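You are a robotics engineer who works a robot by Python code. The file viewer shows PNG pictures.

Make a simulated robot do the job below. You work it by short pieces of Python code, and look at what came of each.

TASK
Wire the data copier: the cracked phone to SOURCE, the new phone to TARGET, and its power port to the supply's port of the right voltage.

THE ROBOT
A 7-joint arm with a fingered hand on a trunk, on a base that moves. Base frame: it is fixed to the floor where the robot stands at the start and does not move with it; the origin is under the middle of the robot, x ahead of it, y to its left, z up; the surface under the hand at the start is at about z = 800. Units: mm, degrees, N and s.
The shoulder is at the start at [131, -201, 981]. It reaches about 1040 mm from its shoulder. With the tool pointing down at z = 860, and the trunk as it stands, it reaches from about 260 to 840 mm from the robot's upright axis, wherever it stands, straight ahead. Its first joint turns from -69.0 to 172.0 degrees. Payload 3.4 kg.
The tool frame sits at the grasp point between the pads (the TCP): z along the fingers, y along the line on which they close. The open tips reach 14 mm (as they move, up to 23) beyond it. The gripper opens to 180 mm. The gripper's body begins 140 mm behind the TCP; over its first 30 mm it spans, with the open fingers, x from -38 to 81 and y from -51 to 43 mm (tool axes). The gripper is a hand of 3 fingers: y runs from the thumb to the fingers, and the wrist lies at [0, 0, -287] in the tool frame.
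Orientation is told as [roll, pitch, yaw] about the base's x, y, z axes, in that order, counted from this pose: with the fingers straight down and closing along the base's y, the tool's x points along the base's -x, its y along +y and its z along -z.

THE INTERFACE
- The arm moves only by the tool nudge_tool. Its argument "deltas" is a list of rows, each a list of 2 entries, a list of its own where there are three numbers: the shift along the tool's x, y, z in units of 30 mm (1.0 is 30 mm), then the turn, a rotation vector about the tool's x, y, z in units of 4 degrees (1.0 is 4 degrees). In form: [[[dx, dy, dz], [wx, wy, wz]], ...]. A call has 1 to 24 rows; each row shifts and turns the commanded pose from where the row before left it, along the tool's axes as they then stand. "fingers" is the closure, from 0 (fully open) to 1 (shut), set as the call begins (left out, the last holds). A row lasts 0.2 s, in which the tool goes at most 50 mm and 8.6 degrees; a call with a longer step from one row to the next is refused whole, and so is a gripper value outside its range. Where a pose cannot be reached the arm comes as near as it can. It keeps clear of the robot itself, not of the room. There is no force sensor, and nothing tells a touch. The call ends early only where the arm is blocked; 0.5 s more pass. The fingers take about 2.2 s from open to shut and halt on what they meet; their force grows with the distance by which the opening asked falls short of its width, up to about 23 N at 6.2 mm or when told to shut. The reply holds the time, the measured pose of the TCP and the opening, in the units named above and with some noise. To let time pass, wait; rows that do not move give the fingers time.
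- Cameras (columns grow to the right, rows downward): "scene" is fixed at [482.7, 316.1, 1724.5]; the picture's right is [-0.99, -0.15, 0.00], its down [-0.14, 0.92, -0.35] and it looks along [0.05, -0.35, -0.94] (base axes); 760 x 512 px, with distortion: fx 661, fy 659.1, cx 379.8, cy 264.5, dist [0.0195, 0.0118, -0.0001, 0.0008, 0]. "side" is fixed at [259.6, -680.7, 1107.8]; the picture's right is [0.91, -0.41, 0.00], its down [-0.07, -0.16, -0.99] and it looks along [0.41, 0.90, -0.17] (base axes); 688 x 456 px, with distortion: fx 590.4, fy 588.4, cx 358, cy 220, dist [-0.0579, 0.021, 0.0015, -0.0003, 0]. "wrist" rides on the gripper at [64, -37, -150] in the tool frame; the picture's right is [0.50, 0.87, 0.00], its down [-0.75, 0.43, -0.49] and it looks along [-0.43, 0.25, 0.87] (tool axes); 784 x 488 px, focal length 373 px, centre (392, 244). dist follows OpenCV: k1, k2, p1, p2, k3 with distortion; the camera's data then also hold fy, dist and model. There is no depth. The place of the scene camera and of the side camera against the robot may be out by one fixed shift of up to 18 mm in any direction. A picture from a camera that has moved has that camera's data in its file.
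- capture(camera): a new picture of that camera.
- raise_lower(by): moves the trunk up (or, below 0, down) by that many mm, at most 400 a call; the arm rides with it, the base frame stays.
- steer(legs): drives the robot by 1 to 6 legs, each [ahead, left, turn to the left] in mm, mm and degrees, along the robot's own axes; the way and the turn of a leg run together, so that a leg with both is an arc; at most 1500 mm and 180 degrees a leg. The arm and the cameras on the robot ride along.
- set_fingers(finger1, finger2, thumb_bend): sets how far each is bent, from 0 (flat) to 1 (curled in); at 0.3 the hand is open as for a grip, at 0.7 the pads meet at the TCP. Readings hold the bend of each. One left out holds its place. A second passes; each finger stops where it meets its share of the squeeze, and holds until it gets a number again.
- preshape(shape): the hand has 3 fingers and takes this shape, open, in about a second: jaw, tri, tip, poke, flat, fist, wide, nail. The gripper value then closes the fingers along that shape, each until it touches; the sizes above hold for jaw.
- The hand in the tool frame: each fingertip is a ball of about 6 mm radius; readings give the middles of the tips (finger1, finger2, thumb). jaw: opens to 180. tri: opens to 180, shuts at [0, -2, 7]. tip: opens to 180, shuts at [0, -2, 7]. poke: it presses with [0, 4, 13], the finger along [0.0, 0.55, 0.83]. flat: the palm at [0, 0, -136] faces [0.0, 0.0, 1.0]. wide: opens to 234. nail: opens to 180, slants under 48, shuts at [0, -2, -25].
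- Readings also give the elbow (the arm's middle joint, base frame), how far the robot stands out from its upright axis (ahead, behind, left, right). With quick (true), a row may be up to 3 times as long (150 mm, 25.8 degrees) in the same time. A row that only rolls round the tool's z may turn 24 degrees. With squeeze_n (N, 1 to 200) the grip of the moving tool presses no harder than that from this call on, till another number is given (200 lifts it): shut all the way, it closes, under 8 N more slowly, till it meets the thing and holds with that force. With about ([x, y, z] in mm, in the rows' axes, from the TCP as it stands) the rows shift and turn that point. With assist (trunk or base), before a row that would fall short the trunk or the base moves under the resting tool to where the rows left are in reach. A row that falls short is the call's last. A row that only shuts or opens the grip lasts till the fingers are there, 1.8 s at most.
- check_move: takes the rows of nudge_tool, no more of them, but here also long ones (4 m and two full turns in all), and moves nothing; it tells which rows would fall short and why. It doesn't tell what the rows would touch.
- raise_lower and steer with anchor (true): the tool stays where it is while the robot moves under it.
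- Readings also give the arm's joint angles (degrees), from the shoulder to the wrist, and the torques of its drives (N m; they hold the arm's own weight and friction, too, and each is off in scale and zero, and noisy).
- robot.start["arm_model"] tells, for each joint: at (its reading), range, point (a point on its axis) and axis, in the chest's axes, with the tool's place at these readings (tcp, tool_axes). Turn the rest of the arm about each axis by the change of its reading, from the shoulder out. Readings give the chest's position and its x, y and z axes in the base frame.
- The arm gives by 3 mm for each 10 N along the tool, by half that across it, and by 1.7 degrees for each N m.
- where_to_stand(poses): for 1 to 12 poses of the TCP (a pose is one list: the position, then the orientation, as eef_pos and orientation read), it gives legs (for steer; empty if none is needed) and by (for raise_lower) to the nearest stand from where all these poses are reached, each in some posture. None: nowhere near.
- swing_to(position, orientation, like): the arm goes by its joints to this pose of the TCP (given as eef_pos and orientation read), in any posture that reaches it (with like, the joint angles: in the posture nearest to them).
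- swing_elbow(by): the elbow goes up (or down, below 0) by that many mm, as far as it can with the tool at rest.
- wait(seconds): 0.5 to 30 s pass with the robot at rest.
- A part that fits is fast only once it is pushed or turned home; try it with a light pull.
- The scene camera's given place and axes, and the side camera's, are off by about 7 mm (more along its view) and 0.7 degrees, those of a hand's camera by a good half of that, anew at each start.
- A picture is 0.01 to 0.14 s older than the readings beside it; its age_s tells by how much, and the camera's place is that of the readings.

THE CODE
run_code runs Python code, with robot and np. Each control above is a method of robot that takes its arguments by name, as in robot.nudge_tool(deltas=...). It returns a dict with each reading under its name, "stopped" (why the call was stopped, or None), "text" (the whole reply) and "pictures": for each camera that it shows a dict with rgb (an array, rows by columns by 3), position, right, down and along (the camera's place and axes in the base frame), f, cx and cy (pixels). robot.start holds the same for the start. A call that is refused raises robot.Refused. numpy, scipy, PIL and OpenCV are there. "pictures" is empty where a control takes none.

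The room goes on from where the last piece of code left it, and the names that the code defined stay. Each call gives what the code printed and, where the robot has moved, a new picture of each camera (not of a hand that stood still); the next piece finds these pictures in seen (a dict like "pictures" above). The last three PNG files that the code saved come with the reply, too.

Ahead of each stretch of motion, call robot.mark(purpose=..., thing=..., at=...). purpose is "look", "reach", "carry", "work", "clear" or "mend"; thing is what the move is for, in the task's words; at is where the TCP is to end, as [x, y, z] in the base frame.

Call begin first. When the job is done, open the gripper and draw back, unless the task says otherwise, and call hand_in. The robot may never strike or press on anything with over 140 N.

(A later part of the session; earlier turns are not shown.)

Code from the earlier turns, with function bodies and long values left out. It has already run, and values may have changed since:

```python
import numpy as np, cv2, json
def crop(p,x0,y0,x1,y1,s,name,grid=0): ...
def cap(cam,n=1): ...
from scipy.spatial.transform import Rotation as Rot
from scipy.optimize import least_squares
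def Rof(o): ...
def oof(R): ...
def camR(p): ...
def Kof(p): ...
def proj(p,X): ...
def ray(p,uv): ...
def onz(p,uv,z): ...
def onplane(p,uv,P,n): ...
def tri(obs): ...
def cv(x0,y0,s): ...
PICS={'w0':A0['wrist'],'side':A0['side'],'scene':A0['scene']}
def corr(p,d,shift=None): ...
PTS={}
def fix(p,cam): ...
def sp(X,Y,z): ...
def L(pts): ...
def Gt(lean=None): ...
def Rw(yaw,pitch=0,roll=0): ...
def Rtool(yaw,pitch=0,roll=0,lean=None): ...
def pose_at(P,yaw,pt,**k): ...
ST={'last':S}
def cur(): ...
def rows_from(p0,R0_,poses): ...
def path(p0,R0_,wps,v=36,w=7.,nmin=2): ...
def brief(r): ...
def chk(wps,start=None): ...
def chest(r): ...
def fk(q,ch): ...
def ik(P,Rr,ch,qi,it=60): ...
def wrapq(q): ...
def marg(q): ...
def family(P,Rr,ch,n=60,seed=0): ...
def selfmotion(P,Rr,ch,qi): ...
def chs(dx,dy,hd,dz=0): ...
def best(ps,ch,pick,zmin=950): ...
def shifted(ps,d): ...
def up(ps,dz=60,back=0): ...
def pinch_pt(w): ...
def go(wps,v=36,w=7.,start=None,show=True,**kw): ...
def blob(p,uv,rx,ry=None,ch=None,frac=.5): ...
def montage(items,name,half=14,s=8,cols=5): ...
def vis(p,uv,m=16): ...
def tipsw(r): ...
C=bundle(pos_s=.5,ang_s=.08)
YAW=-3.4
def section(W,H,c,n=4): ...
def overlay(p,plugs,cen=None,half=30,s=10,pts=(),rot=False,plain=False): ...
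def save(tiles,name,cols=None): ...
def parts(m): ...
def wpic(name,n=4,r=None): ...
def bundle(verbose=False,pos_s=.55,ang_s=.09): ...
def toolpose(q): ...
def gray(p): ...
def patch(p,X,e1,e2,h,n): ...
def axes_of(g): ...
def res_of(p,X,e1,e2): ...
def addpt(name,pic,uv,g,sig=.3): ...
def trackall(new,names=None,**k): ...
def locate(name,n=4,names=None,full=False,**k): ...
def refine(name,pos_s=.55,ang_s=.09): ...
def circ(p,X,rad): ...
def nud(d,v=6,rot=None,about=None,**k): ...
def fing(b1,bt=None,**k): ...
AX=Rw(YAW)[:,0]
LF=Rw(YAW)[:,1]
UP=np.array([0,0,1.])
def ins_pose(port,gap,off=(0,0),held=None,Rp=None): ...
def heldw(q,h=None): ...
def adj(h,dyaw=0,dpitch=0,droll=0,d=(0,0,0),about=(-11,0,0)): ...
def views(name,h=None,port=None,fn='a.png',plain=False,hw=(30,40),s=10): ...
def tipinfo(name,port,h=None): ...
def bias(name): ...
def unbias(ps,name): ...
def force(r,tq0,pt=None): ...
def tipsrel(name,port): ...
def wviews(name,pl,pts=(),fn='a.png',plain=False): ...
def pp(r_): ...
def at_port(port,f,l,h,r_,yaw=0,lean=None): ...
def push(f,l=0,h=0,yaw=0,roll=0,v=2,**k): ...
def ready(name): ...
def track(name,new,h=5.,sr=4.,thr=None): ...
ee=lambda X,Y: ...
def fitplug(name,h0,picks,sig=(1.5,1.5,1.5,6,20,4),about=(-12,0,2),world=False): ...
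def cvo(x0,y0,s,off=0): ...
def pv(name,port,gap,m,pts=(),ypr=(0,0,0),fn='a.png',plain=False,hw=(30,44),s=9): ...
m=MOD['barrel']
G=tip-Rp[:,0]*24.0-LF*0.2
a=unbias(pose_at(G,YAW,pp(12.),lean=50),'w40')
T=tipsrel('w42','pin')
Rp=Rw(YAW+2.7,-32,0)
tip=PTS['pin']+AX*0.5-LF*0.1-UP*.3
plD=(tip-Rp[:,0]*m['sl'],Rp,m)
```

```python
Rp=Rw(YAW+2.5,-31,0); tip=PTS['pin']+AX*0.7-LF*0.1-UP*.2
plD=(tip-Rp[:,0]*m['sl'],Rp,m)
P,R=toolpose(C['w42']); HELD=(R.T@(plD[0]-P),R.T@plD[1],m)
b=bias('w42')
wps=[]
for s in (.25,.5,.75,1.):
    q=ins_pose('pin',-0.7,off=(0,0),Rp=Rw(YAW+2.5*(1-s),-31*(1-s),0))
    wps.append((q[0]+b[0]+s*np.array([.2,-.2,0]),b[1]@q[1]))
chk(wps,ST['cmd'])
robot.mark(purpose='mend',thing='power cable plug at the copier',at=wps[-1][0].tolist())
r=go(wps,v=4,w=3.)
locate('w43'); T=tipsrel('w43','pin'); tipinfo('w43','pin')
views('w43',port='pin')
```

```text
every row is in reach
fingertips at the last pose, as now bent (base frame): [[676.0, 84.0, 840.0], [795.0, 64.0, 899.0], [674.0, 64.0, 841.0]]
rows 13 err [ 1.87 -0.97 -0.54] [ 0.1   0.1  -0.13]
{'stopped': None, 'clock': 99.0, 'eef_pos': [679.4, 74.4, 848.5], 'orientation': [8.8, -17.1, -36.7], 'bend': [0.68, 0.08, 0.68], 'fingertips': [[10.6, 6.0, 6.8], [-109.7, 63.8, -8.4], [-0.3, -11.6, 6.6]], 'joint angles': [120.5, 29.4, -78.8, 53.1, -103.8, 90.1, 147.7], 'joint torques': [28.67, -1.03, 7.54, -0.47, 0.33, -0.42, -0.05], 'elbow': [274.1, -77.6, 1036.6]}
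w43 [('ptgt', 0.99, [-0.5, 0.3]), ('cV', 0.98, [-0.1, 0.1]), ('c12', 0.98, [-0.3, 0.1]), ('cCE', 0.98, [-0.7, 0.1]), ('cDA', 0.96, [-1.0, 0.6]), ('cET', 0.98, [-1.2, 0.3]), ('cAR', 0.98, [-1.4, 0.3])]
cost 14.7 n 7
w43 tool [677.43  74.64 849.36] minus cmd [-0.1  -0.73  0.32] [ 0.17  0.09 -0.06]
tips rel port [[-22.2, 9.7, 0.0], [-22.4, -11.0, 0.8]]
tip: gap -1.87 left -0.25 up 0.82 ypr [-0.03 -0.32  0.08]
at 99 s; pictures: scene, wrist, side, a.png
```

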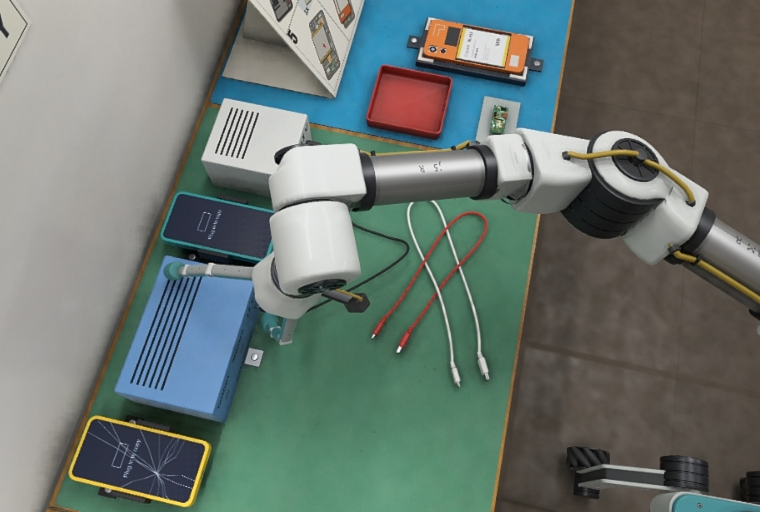

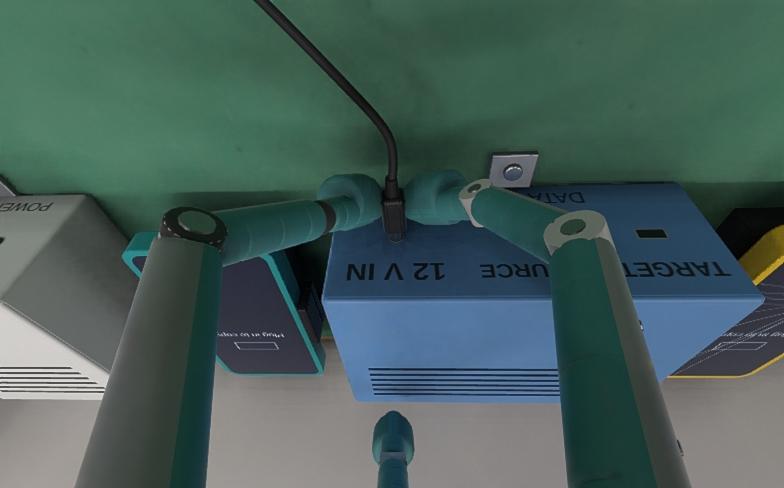

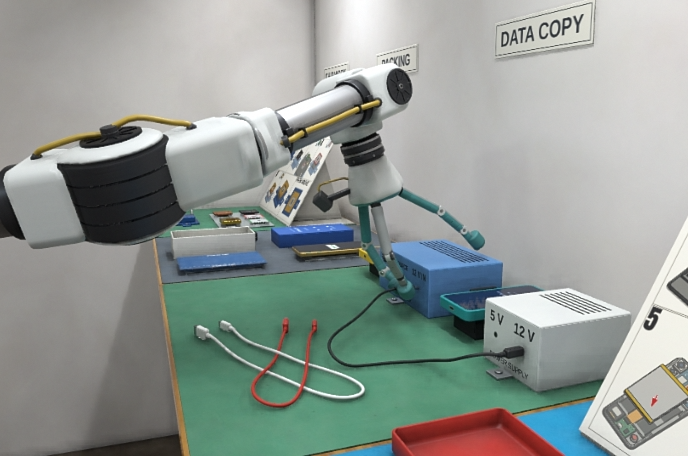

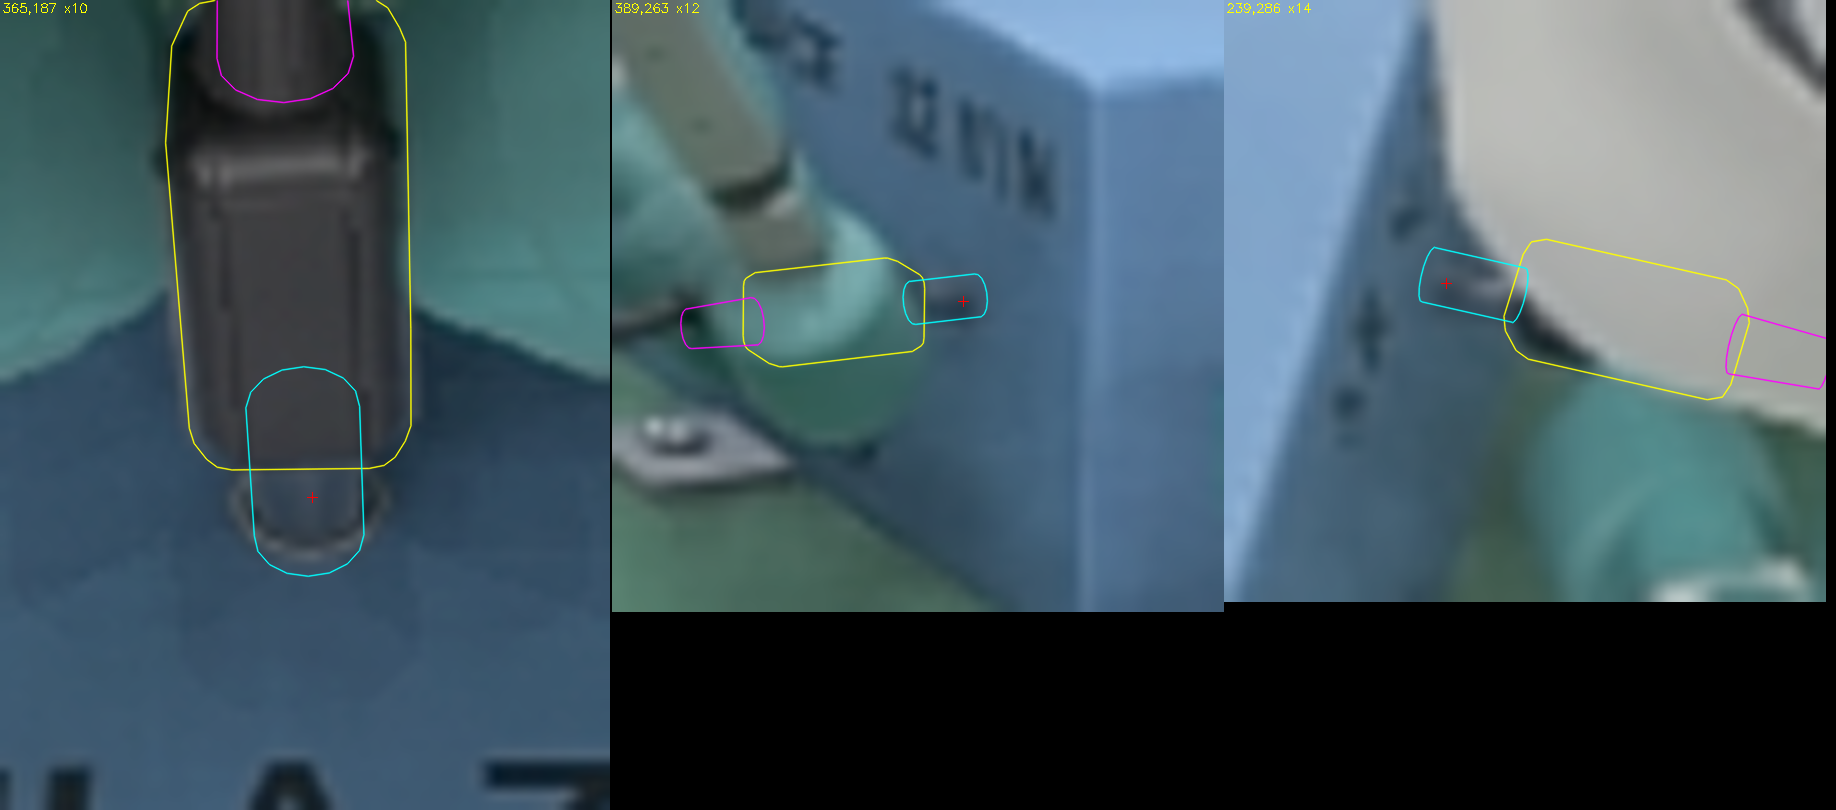

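```python
for i in range(5,44):
    n=f'w{i}'
    if n in PICS and 'tips' in PICS[n]:
        t=PICS[n]['tips']; P,R=toolpose(C[n]); T=P+t[[0,2]]@R.T
        port='p12' if T[0,1]<-100 else 'pin'
        print(n,'r',np.hypot(t[0,0],t[0,1]).round(1),np.hypot(t[2,0],t[2,1]).round(1),'z',t[0,2],t[2,2],'c',np.linalg.norm(t[0]-t[2]).round(1),((T-PTS[port])@Rw(YAW)).round(1).tolist())
views('w43',port='pin',plain=True)
```

```text
w5 r 10.8 11.0 z 6.9 8.0 c 19.1 [[-174.0, 69.4, -30.1], [-155.0, 70.7, -31.4]]
w6 r 10.8 11.0 z 6.9 8.0 c 19.1 [[-45.1, 9.1, 0.7], [-44.0, -9.9, -0.5]]
w7 r 10.8 11.0 z 6.9 8.0 c 19.1 [[-24.5, 9.0, 3.7], [-22.9, -10.0, 2.3]]
w8 r 10.8 12.4 z 6.9 8.0 c 20.5 [[-18.9, 8.9, 6.0], [-17.3, -11.4, 4.3]]
w9 r 7.4 10.5 z 8.1 6.5 c 15.4 [[-11.5, 7.6, 2.8], [-12.4, -7.8, 3.0]]
w10 r 15.2 16.1 z 6.3 6.8 c 27.5 [[-22.3, 14.4, -2.3], [-20.0, -12.9, -3.1]]
w11 r 12.2 8.1 z 6.8 7.9 c 19.2 [[-19.5, 12.1, -0.6], [-18.4, -7.0, -2.4]]
w12 r 13.0 7.6 z 8.1 7.3 c 17.6 [[-18.9, 5.7, -5.0], [-15.2, -11.4, -2.6]]
w13 r 13.8 7.6 z 7.4 7.3 c 17.5 [[-18.9, 7.0, -3.1], [-14.3, -9.8, -0.9]]
w14 r 14.4 8.9 z 7.8 8.2 c 18.8 [[-18.1, 7.9, -4.7], [-11.3, -9.3, -1.6]]
w15 r 15.1 15.3 z 7.1 7.3 c 26.6 [[-37.6, 14.2, 4.7], [-38.2, -12.4, 4.0]]
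w16 r 6.9 7.3 z 7.1 7.8 c 13.3 [[-25.6, 7.0, 9.2], [-26.7, -6.2, 7.6]]
w17 r 16.0 14.7 z 6.3 7.9 c 26.5 [[-30.8, 15.4, 4.0], [-29.0, -11.0, 3.3]]
w18 r 9.7 9.0 z 7.3 8.3 c 15.8 [[-34.3, 8.7, 0.1], [-33.0, -7.1, -0.2]]
w19 r 10.9 11.0 z 8.6 8.2 c 20.3 [[-21.7, 12.0, 1.2], [-23.8, -8.1, 0.1]]
w20 r 15.2 14.8 z 7.8 8.6 c 26.0 [[-20.7, 11.2, -0.3], [-20.2, -14.7, -1.0]]
w21 r 14.2 4.7 z 7.0 5.4 c 18.4 [[-17.4, 11.3, 3.0], [-19.0, -7.0, 3.9]]
w22 r 13.7 4.7 z 6.6 5.4 c 17.5 [[-16.3, 11.4, 1.8], [-17.7, -5.9, 3.3]]
w23 r 14.7 3.7 z 7.5 6.1 c 17.5 [[-15.7, 10.8, 1.0], [-15.6, -6.5, 3.4]]
w24 r 16.7 2.5 z 8.3 5.0 c 18.7 [[-13.9, 10.6, -1.1], [-12.2, -7.2, 4.4]]
w25 r 16.7 1.7 z 9.0 4.7 c 17.5 [[-11.0, 9.0, -2.9], [-9.5, -7.2, 3.7]]
w26 r 16.7 1.7 z 9.0 4.7 c 17.5 [[-9.5, 8.8, -3.6], [-8.0, -7.4, 3.0]]
w27 r 18.7 18.4 z 7.8 6.4 c 31.8 [[-219.2, 65.2, -19.7], [-187.5, 66.5, -18.5]]
w28 r 16.0 16.5 z 7.4 6.9 c 28.0 [[-220.0, 59.5, -31.7], [-192.0, 59.1, -31.5]]
w29 r 15.0 15.4 z 6.7 7.0 c 26.5 [[-218.8, 62.3, -31.6], [-192.3, 62.5, -32.1]]
w30 r 9.1 13.6 z 0.5 9.2 c 20.0 [[-203.5, 72.3, -18.1], [-193.9, 64.9, -34.0]]
w31 r 15.6 15.7 z 7.1 8.0 c 27.7 [[-238.2, 67.5, -16.5], [-211.9, 76.2, -17.4]]
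w32 r 15.6 15.2 z 7.1 5.4 c 27.1 [[-237.3, 69.8, -32.7], [-211.5, 78.2, -31.4]]
w33 r 11.2 13.7 z 6.3 6.2 c 20.5 [[-232.3, 70.9, -32.0], [-213.2, 78.4, -31.6]]
w34 r 12.0 11.2 z 6.5 8.0 c 20.0 [[-40.1, 9.7, 2.4], [-39.0, -10.3, 1.4]]
w35 r 9.3 12.3 z 6.1 6.7 c 19.1 [[-19.6, 8.2, 6.0], [-21.2, -10.8, 5.1]]
w36 r 9.3 12.3 z 6.1 6.7 c 19.1 [[-19.9, 8.9, 3.7], [-20.2, -10.2, 3.1]]
w37 r 11.3 13.0 z 5.7 7.2 c 21.3 [[-18.1, 10.0, 5.8], [-17.5, -11.2, 4.4]]
w38 r 10.4 13.0 z 6.0 7.2 c 19.3 [[-16.3, 7.8, 6.0], [-14.7, -11.4, 5.2]]
w39 r 10.4 13.0 z 6.0 7.2 c 19.3 [[-15.2, 9.3, 4.5], [-13.6, -9.9, 3.7]]
w40 r 16.1 14.9 z 7.1 6.5 c 26.6 [[-25.8, 12.8, -0.9], [-24.9, -13.7, 0.5]]
w41 r 16.1 14.9 z 7.1 6.5 c 26.6 [[-21.4, 11.5, -15.6], [-20.8, -15.0, -14.0]]
w42 r 11.4 11.6 z 8.1 6.6 c 20.5 [[-18.3, 8.6, -13.1], [-19.7, -11.8, -12.5]]
w43 r 12.2 11.6 z 6.8 6.6 c 20.7 [[-22.2, 9.7, 0.0], [-22.4, -11.0, 0.8]]
at 99 s; pictures: a.png
```

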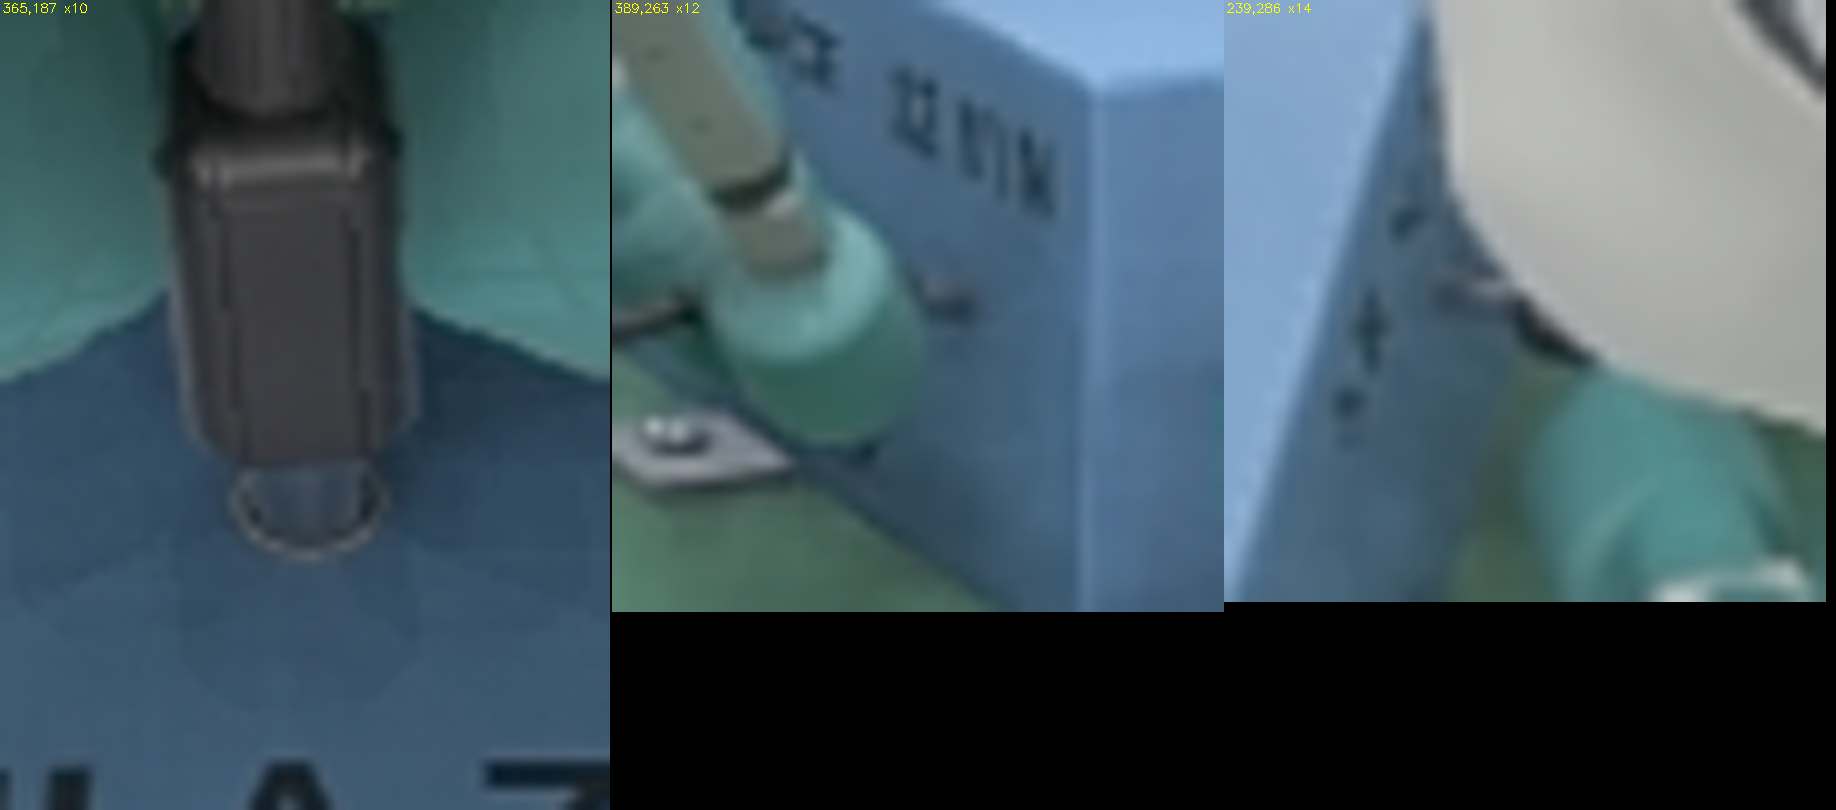

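```python
tq0=np.array(ST['last']['joint torques'])
robot.mark(purpose='work',thing='power cable plug into the copier 12 V IN',at=(PTS['pin']-AX*12+UP*8).tolist())
r=push(0.9,0,-1.7); print(force(r,tq0))
r=fing(0.72,0.692); print(force(r,tq0))
locate('w44'); T=tipsrel('w44','pin'); tipinfo('w44','pin')
pv('w44','pin',7,m,T)
```

```text
rows 2 err [ 0.67 -1.62  0.06] [ 0.08  0.24 -0.06]
{'stopped': None, 'clock': 99.7, 'eef_pos': [679.1, 73.7, 847.4], 'orientation': [8.7, -17.0, -36.6], 'bend': [0.68, 0.08, 0.68], 'fingertips': [[10.6, 6.0, 6.8], [-109.7, 63.8, -8.4], [-0.3, -11.6, 6.6]], 'joint angles': [120.3, 29.4, -78.8, 53.1, -103.9, 90.0, 147.6], 'joint torques': [27.51, -0.11, 7.88, -0.34, 0.09, -0.7, -0.05], 'elbow': [276.9, -77.1, 1038.9]}
[ 1.37 -0.09 -0.74]
bend [0.68, 0.08, 0.7] tips [[7.1, 8.2, 6.5], [0.0, -7.9, 7.9]] centres 17.65 tq [28.31, 0.08, 7.9, -0.78, -0.31, -1.09, -0.07] None
[ 3.08 -0.68 -0.23]
w44 [('ptgt', 0.99, [0.6, 0.1]), ('cV', 0.99, [-0.2, -0.1]), ('c12', 0.99, [-0.2, -0.0]), ('cCE', 0.98, [-0.3, 0.1]), ('cDA', 0.97, [-0.2, 0.1]), ('cET', 0.98, [-0.2, 0.2]), ('cAR', 0.98, [-0.2, 0.3])]
cost 12.6 n 7
w44 tool [676.6   74.54 847.67] minus cmd [-1.84 -0.78  0.33] [ 0.07  0.23 -0.01]
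tips rel port [[-19.2, 9.6, -0.0], [-21.2, -7.9, -1.6]]
tip: gap -1.02 left -0.40 up -0.93 ypr [ 0.02 -0.19 -0.03]
at 101 s; pictures: scene, wrist, side, a.png
```

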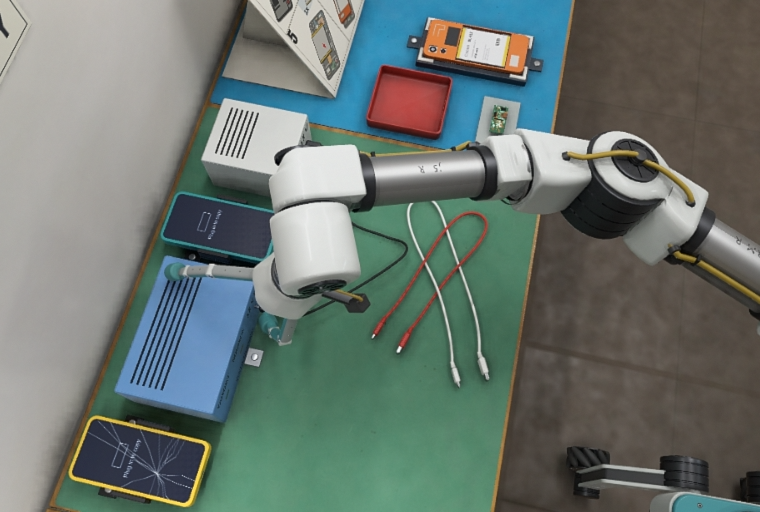

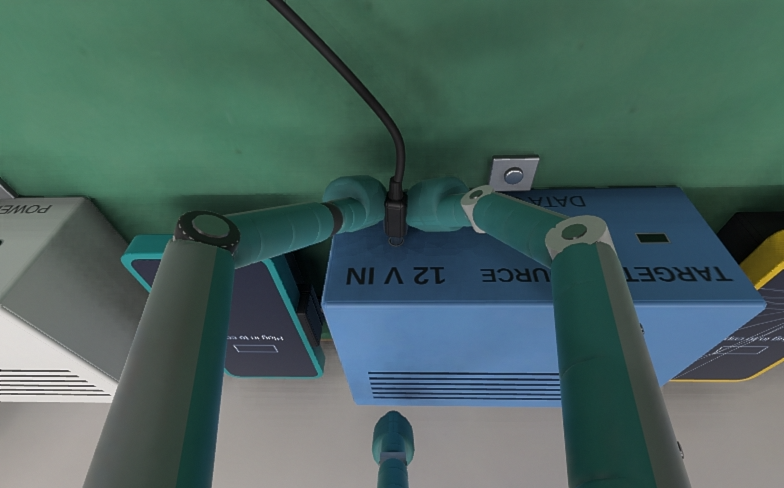

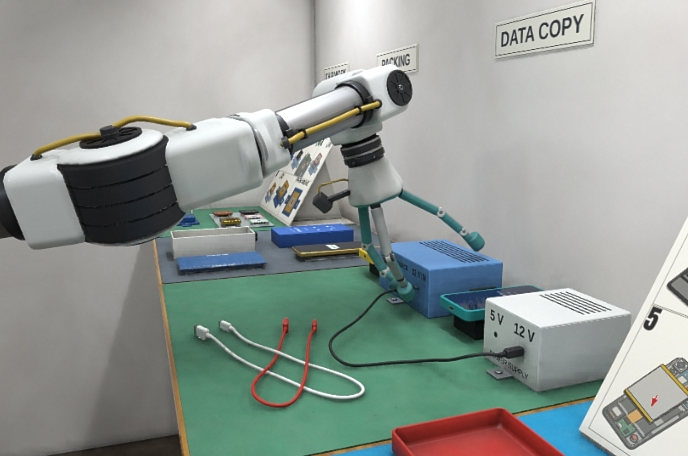

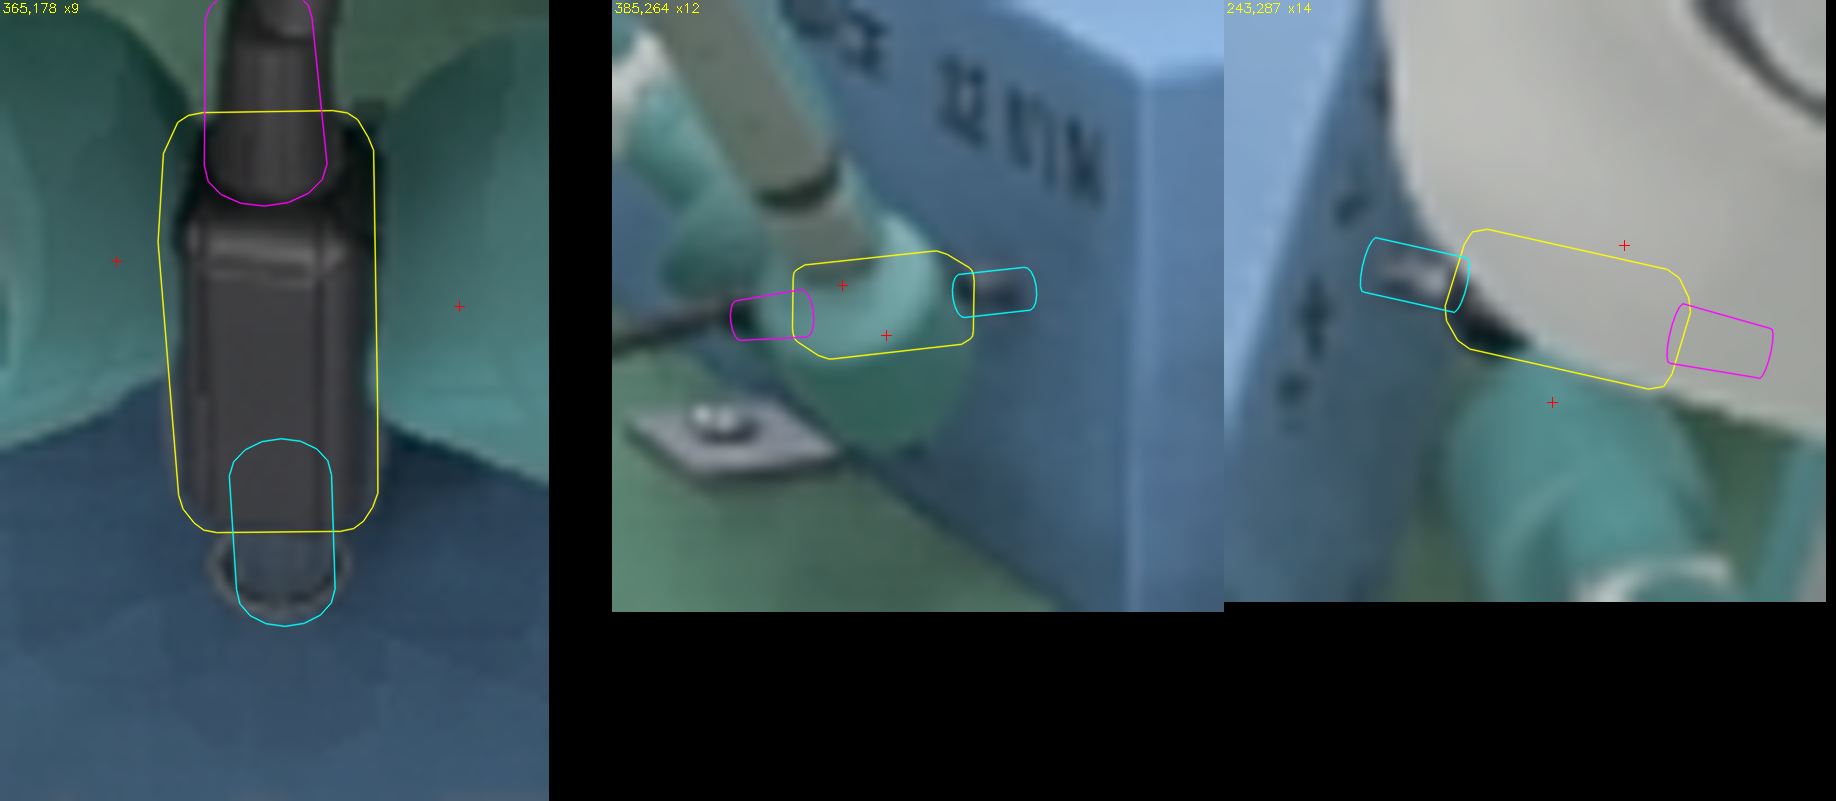

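```python
r=push(10.5,-0.5,0,v=3.5); print(force(r,tq0))
locate('w45'); T=tipsrel('w45','pin')
pv('w45','pin',0,m,T)
```

```text
rows 6 err [-1.88 -2.9  -0.14] [ 0.05  0.51 -0.22]
{'stopped': None, 'clock': 102.1, 'eef_pos': [687.0, 71.3, 847.2], 'orientation': [8.5, -16.8, -36.7], 'bend': [0.68, 0.08, 0.7], 'fingertips': [[11.3, 4.5, 7.0], [-109.7, 63.8, -8.4], [-0.5, -9.2, 7.4]], 'joint angles': [120.3, 27.9, -78.8, 49.6, -103.9, 89.7, 145.7], 'joint torques': [29.24, -1.23, 8.19, -1.73, -0.97, -3.01, -0.06], 'elbow': [277.6, -67.4, 1036.5]}
[10.19  0.31 -0.73]
w45 [('ptgt', 0.99, [-3.3, 1.5]), ('cV', 0.99, [-0.9, 1.1]), ('c12', 0.98, [-1.1, 1.1]), ('cCE', 0.98, [-1.6, 1.2]), ('cDA', 0.96, [-2.0, 1.7]), ('cET', 0.98, [-2.2, 1.4]), ('cAR', 0.98, [-2.5, 1.5])]
cost 22.4 n 7
w45 tool [684.55  72.95 847.48] minus cmd [-4.33 -1.24  0.14] [0.19 0.57 0.  ]
tips rel port [[-16.3, 7.5, -2.4], [-13.6, -10.4, -1.4]]
at 102 s; pictures: scene, wrist, side, a.png
```

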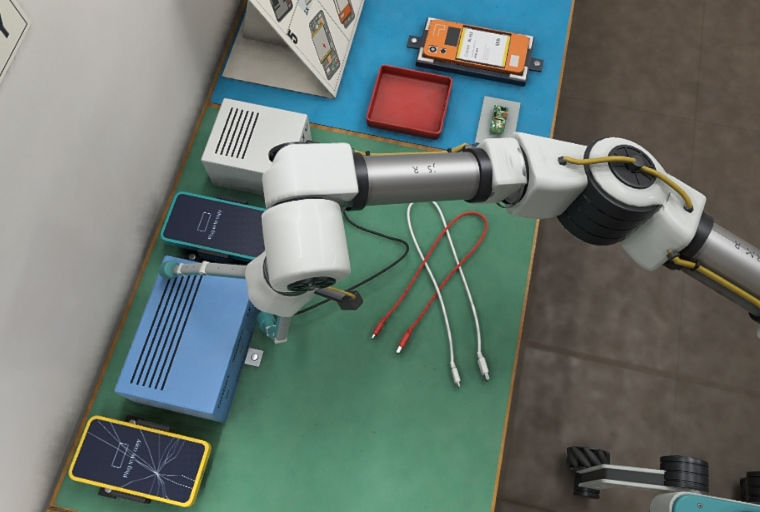

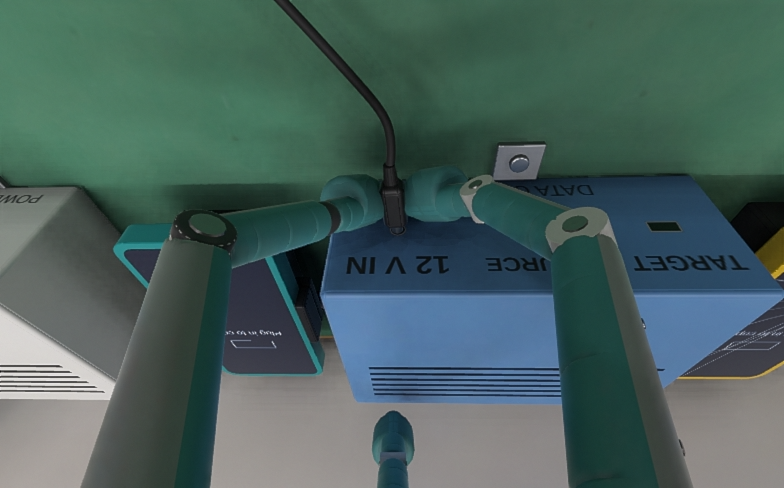

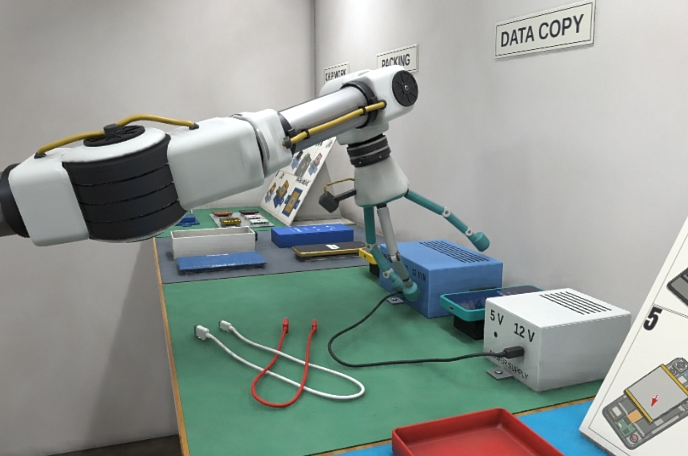

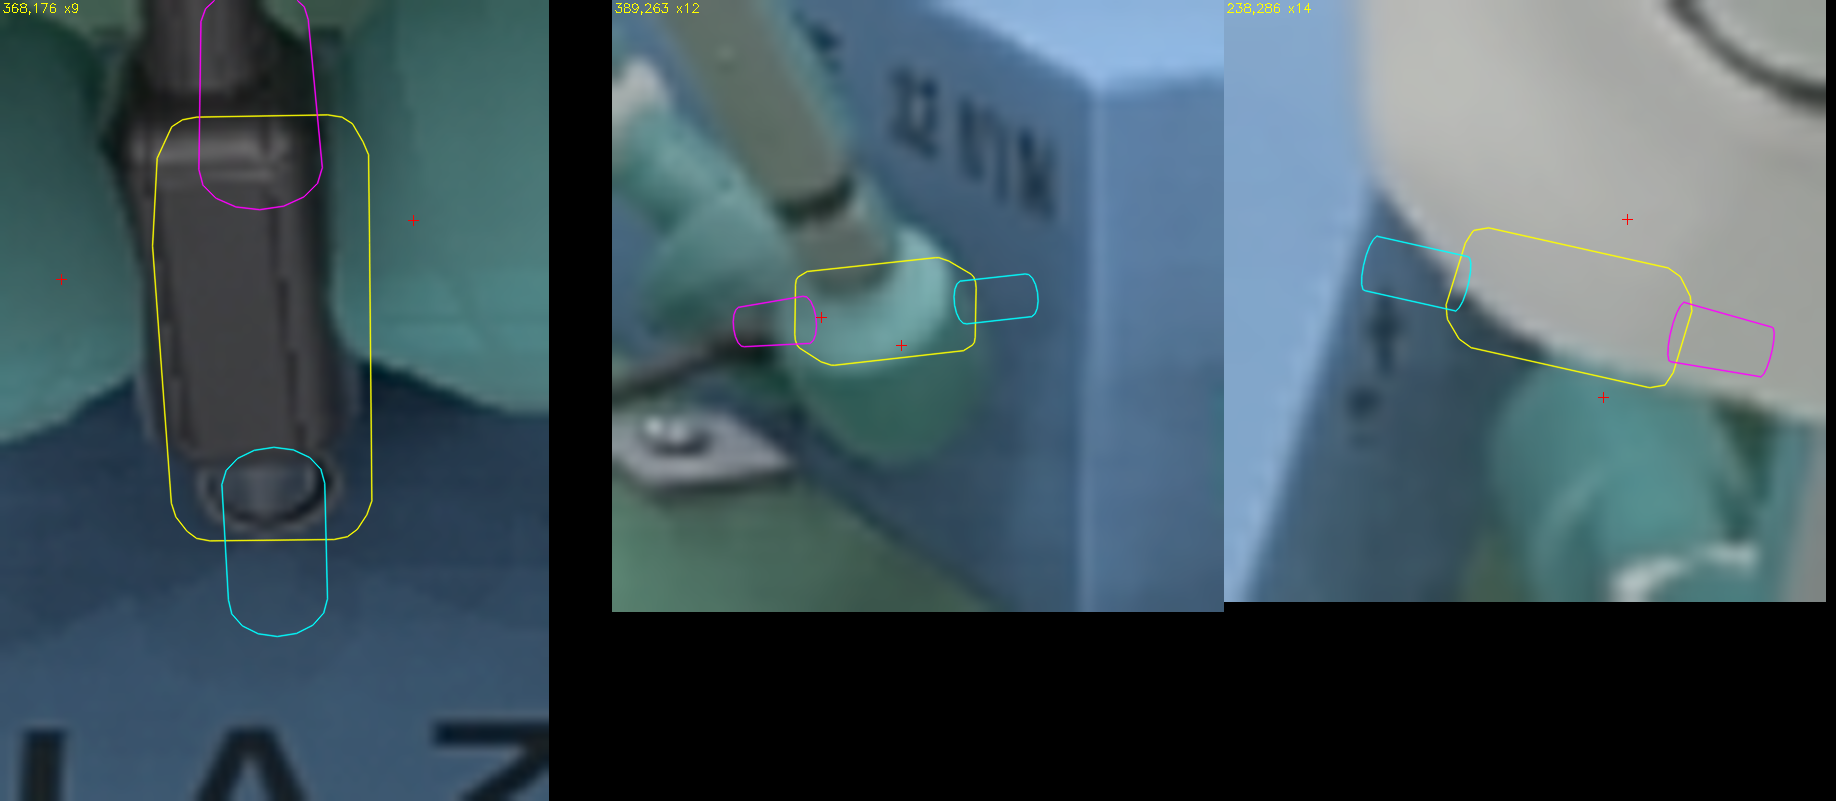

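```python
def fitport(name,port,m,picks,gap0,sg=(3,10,10),roll=0):
    # plug pivots about the port mouth: unknown gap, yaw, pitch
    sq,cq=ready(name); cams={'w':C[name],'side':sq,'scene':cq}
    def mk(x):
        R=Rw(YAW+x[1],x[2],x[3]); return (PTS[port]+LF*x[4]+UP*x[5]-R[:,0]*x[0],R,m)
    def f(x):
        P,R,_=mk(x); r=[]
        for c,pt,uv,s in picks:
            u=proj(cams[c],P+R@np.array(pt,float))[0]; r+=[(u[i]-uv[i])/s for i in (0,1) if uv[i] is not None]
        return np.r_[r,(x-[gap0,0,0,roll,0,0])/np.r_[sg,8,.3,.3]]
    s=least_squares(f,[gap0,0,0,roll,0,0]); print('gap,yaw,pitch,roll,l,h',s.x,'res',s.fun[:-6].round(1),'sd',np.sqrt(np.diag(np.linalg.inv(s.jac.T@s.jac)))); return mk(s.x)
w=cvo(365,178,9); sd=cvo(385,264,12,612)
p44=fitport('w44','pin',m,[('w',(-.6,0,4.8),w(277,530),.5),('w',(-21.3,0,4.8),w(265,240),.5),('w',(-22,0,3),w(274,205),.7),('side',(-31,0,0),sd(None,314),.7)],7)
w=cvo(368,176,9); sd=cvo(389,263,12,612)
p45=fitport('w45','pin',m,[('w',(-.6,0,4.8),w(255,462),.5),('w',(-21.3,0,4.8),w(205,150),.5),('w',(-22,0,3),w(205,100),.7),('side',(-31,0,0),sd(None,345),.7)],5.5)
wviews('w45',p45,list(T))
print(((T-p45[0])@p45[1]).round(1))
```

```text
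gap,yaw,pitch,roll,l,h [ 7.5  -0.77  0.75  2.83  0.03  0.01] res [-0.1 -0.1  0.5  0.2 -0.7 -0.1  0.2] sd [0.58 0.67 1.07 4.04 0.27 0.29]
gap,yaw,pitch,roll,l,h [ 5.8   4.69 -1.19  1.61 -0.02 -0.  ] res [ 0.  -0.1 -0.  -1.   0.   1.5 -0.1] sd [0.51 0.67 1.13 3.95 0.27 0.29]
[[-9.9  8.8 -2.3]
 [-8.7 -9.2 -0.8]]
at 102 s; pictures: a.png
```

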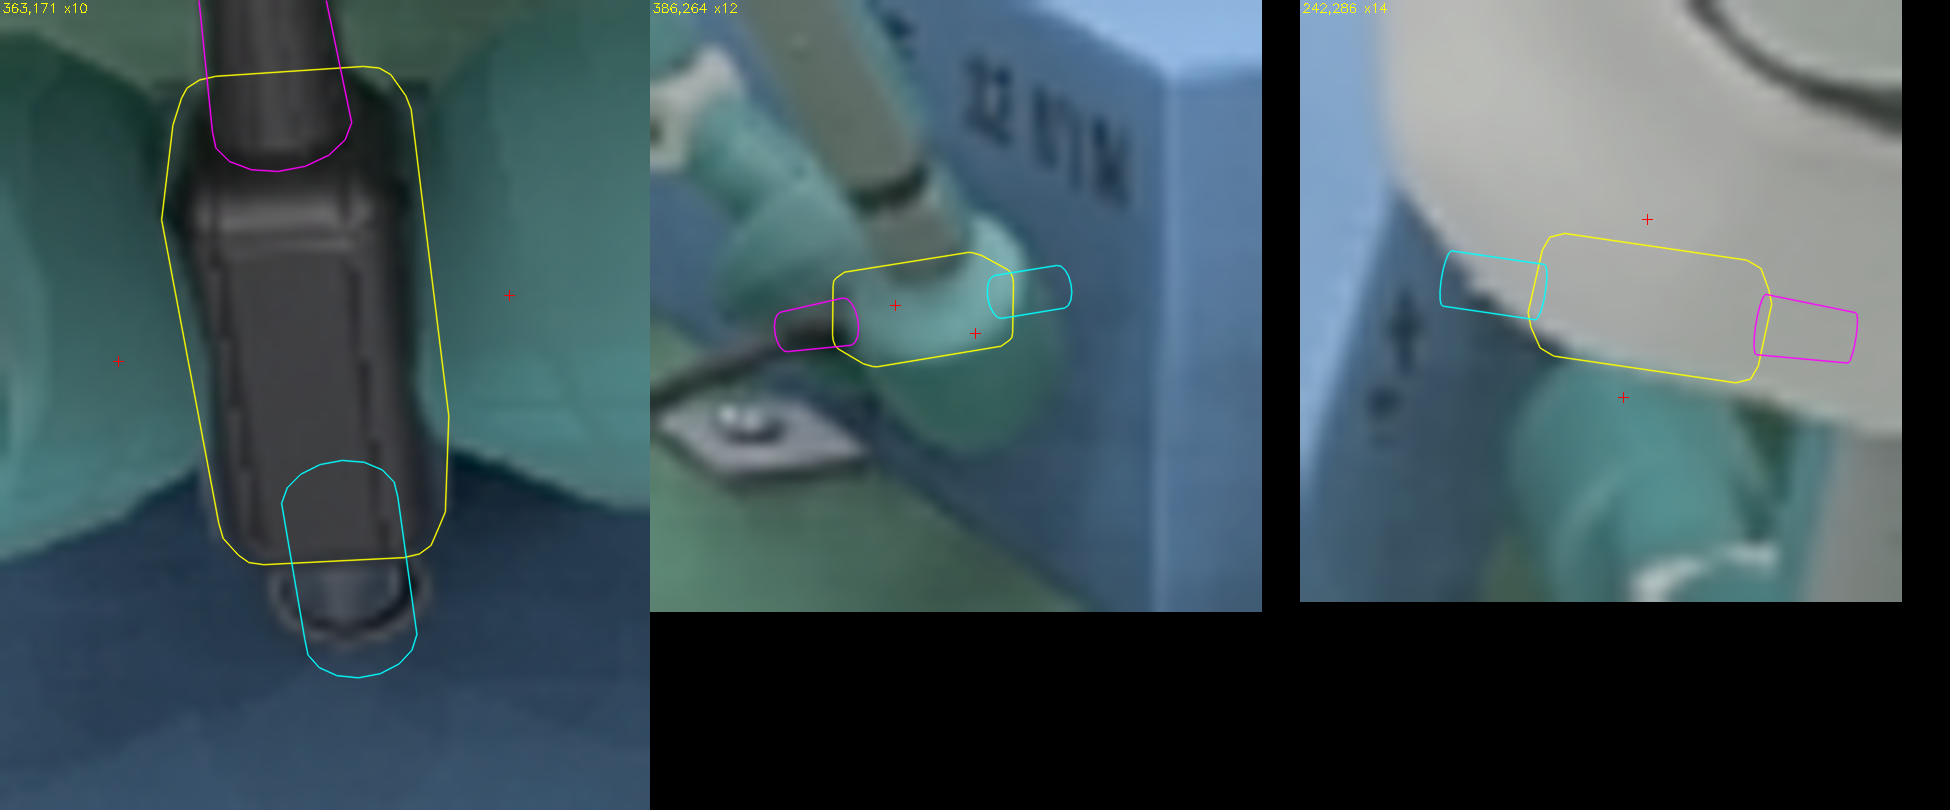

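```python
r=push(4.0,1.9,0.8,yaw=-2.5,v=2.); print(force(r,tq0))
locate('w46'); T=tipsrel('w46','pin')
pv('w46','pin',0,m,T)
```

```text
rows 5 err [-2.55 -1.82  0.16] [-0.14  0.55 -0.18]
{'stopped': None, 'clock': 103.6, 'eef_pos': [690.4, 73.9, 848.3], 'orientation': [8.3, -16.9, -39.1], 'bend': [0.68, 0.08, 0.7], 'fingertips': [[10.4, 4.1, 6.5], [-109.7, 63.8, -8.4], [0.5, -9.7, 8.5]], 'joint angles': [120.8, 26.1, -79.2, 47.0, -104.7, 90.1, 147.3], 'joint torques': [30.44, -0.92, 8.99, -0.43, -0.17, -2.75, 0.01], 'elbow': [286.4, -57.1, 1044.7]}
[7.74 1.72 1.47]
w46 [('ptgt', 0.99, [-0.5, -0.2]), ('cV', 0.99, [-0.4, -0.3]), ('c12', 0.99, [-0.4, -0.4]), ('cCE', 0.96, [-0.6, -0.2]), ('cCO', 0.88, [-1.6, 0.4]), ('cDA', 0.96, [-0.8, -0.0]), ('cET', 0.98, [-0.8, -0.1]), ('cAR', 0.98, [-0.8, -0.1])]
cost 17.4 n 8
w46 tool [690.77  74.31 848.83] minus cmd [-2.18 -1.41  0.69] [-0.11  0.58 -0.12]
tips rel port [[-9.4, 8.5, -0.4], [-8.6, -8.5, -1.4]]
at 104 s; pictures: scene, wrist, side, a.png
```

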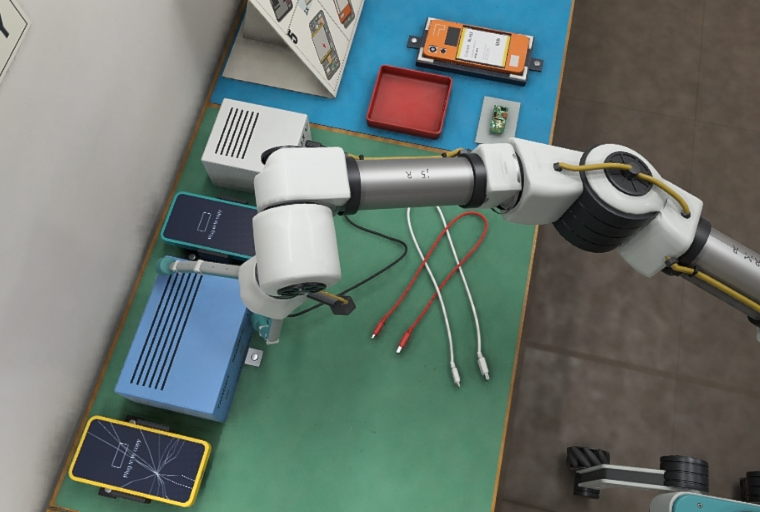

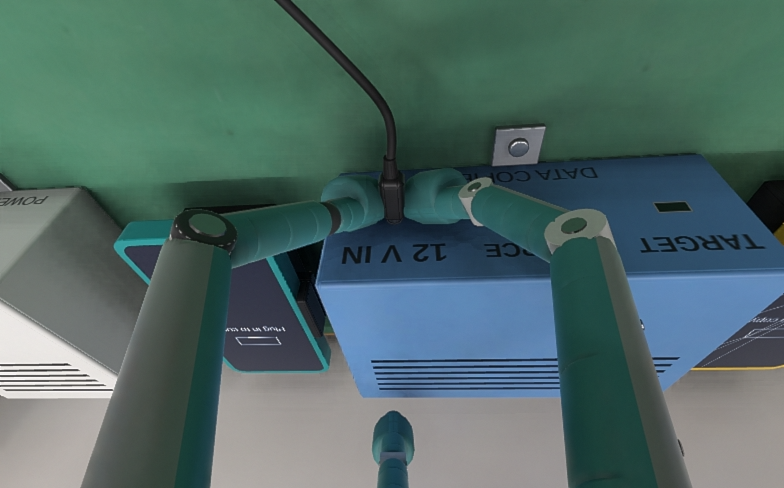

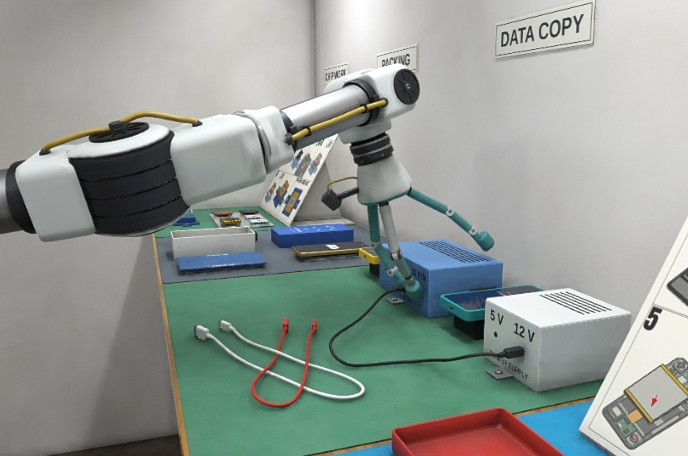

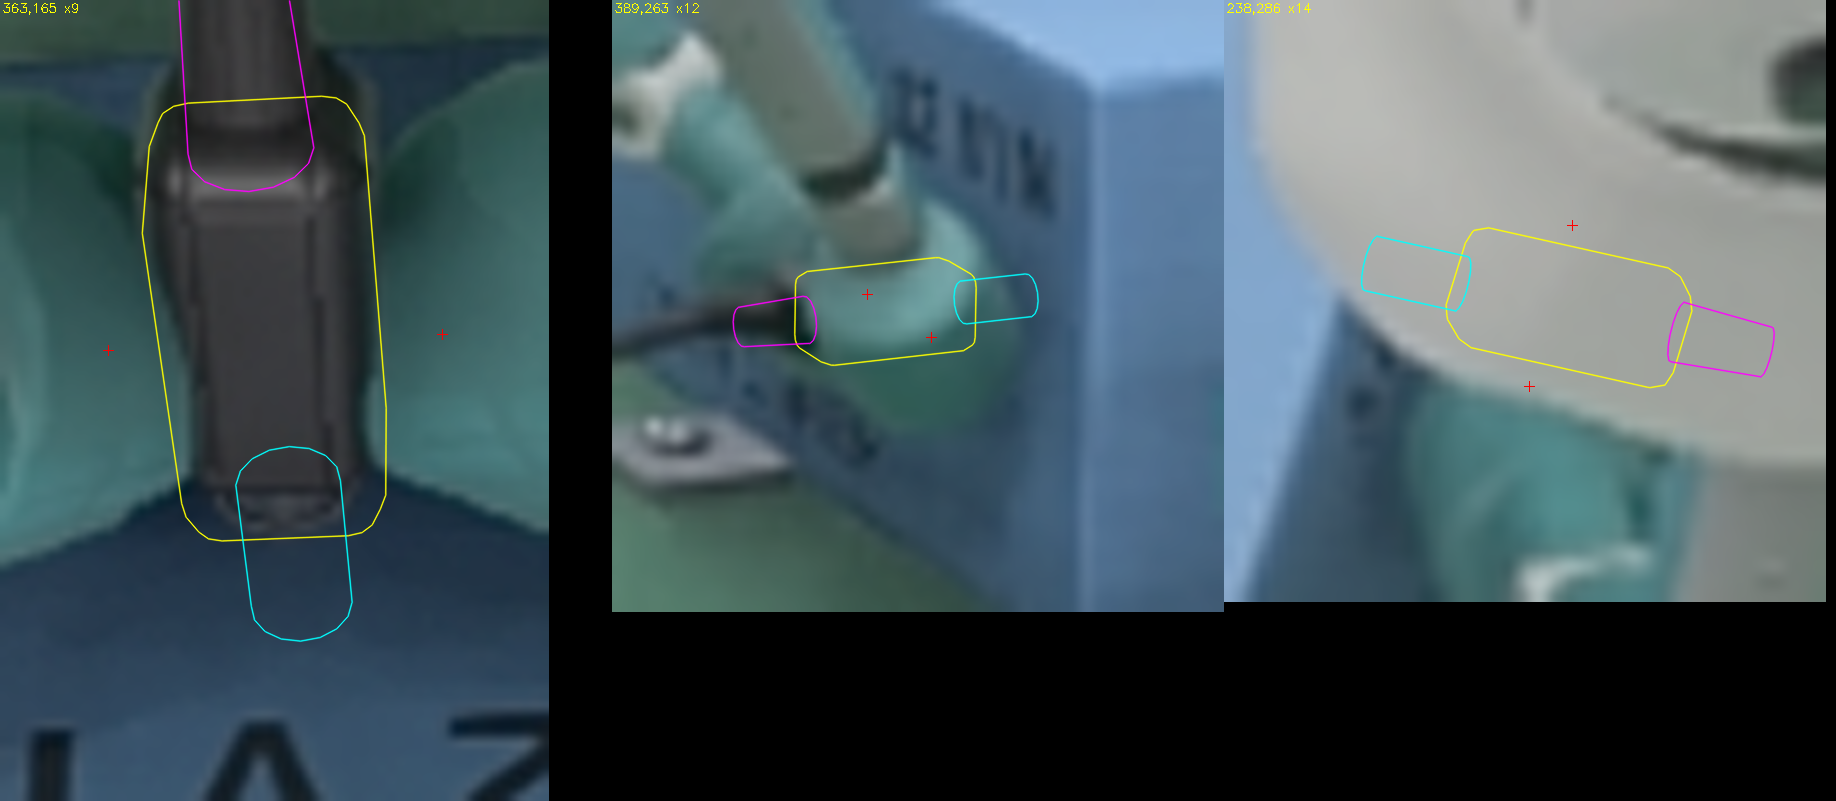

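```python
r=fing(0.668)
r=push(-13.8,-0.2,0.0,yaw=1.5,v=6.)
tq0=np.array(r['joint torques'])
locate('w47'); T=tipsrel('w47','pin')
pv('w47','pin',3.7,m,T)
```

```text
bend [0.66, 0.08, 0.66] tips [[13.8, 8.2, 6.8], [-0.2, -15.2, 7.0]] centres 27.27 tq [27.79, -0.64, 7.33, 0.15, 0.5, -0.15, 0.01] None
rows 5 err [-0.28 -1.77  0.76] [ 0.24  0.12 -0.  ]
{'stopped': None, 'clock': 106.7, 'eef_pos': [678.9, 74.7, 848.9], 'orientation': [8.9, -17.0, -37.6], 'bend': [0.66, 0.08, 0.66], 'fingertips': [[13.8, 8.2, 6.8], [-109.7, 63.8, -8.4], [-0.2, -15.2, 7.0]], 'joint angles': [120.4, 29.0, -78.8, 52.9, -104.2, 90.3, 148.7], 'joint torques': [27.3, -0.79, 8.22, 0.34, 0.55, -0.23, -0.06], 'elbow': [277.0, -77.6, 1037.5]}
w47 [('ptgt', 0.99, [-0.9, 0.9]), ('cV', 0.99, [-0.4, 0.8]), ('c12', 0.98, [-0.5, 0.8]), ('cCE', 0.98, [-0.7, 0.9]), ('cAR', 0.98, [-0.7, 1.0])]
cost 3.3 n 5
w47 tool [678.03  75.72 848.25] minus cmd [-1.15 -0.75  0.11] [0.21 0.18 0.01]
tips rel port [[-22.9, 14.4, -1.7], [-23.9, -12.8, -1.2]]
at 107 s; pictures: scene, wrist, side, a.png
```

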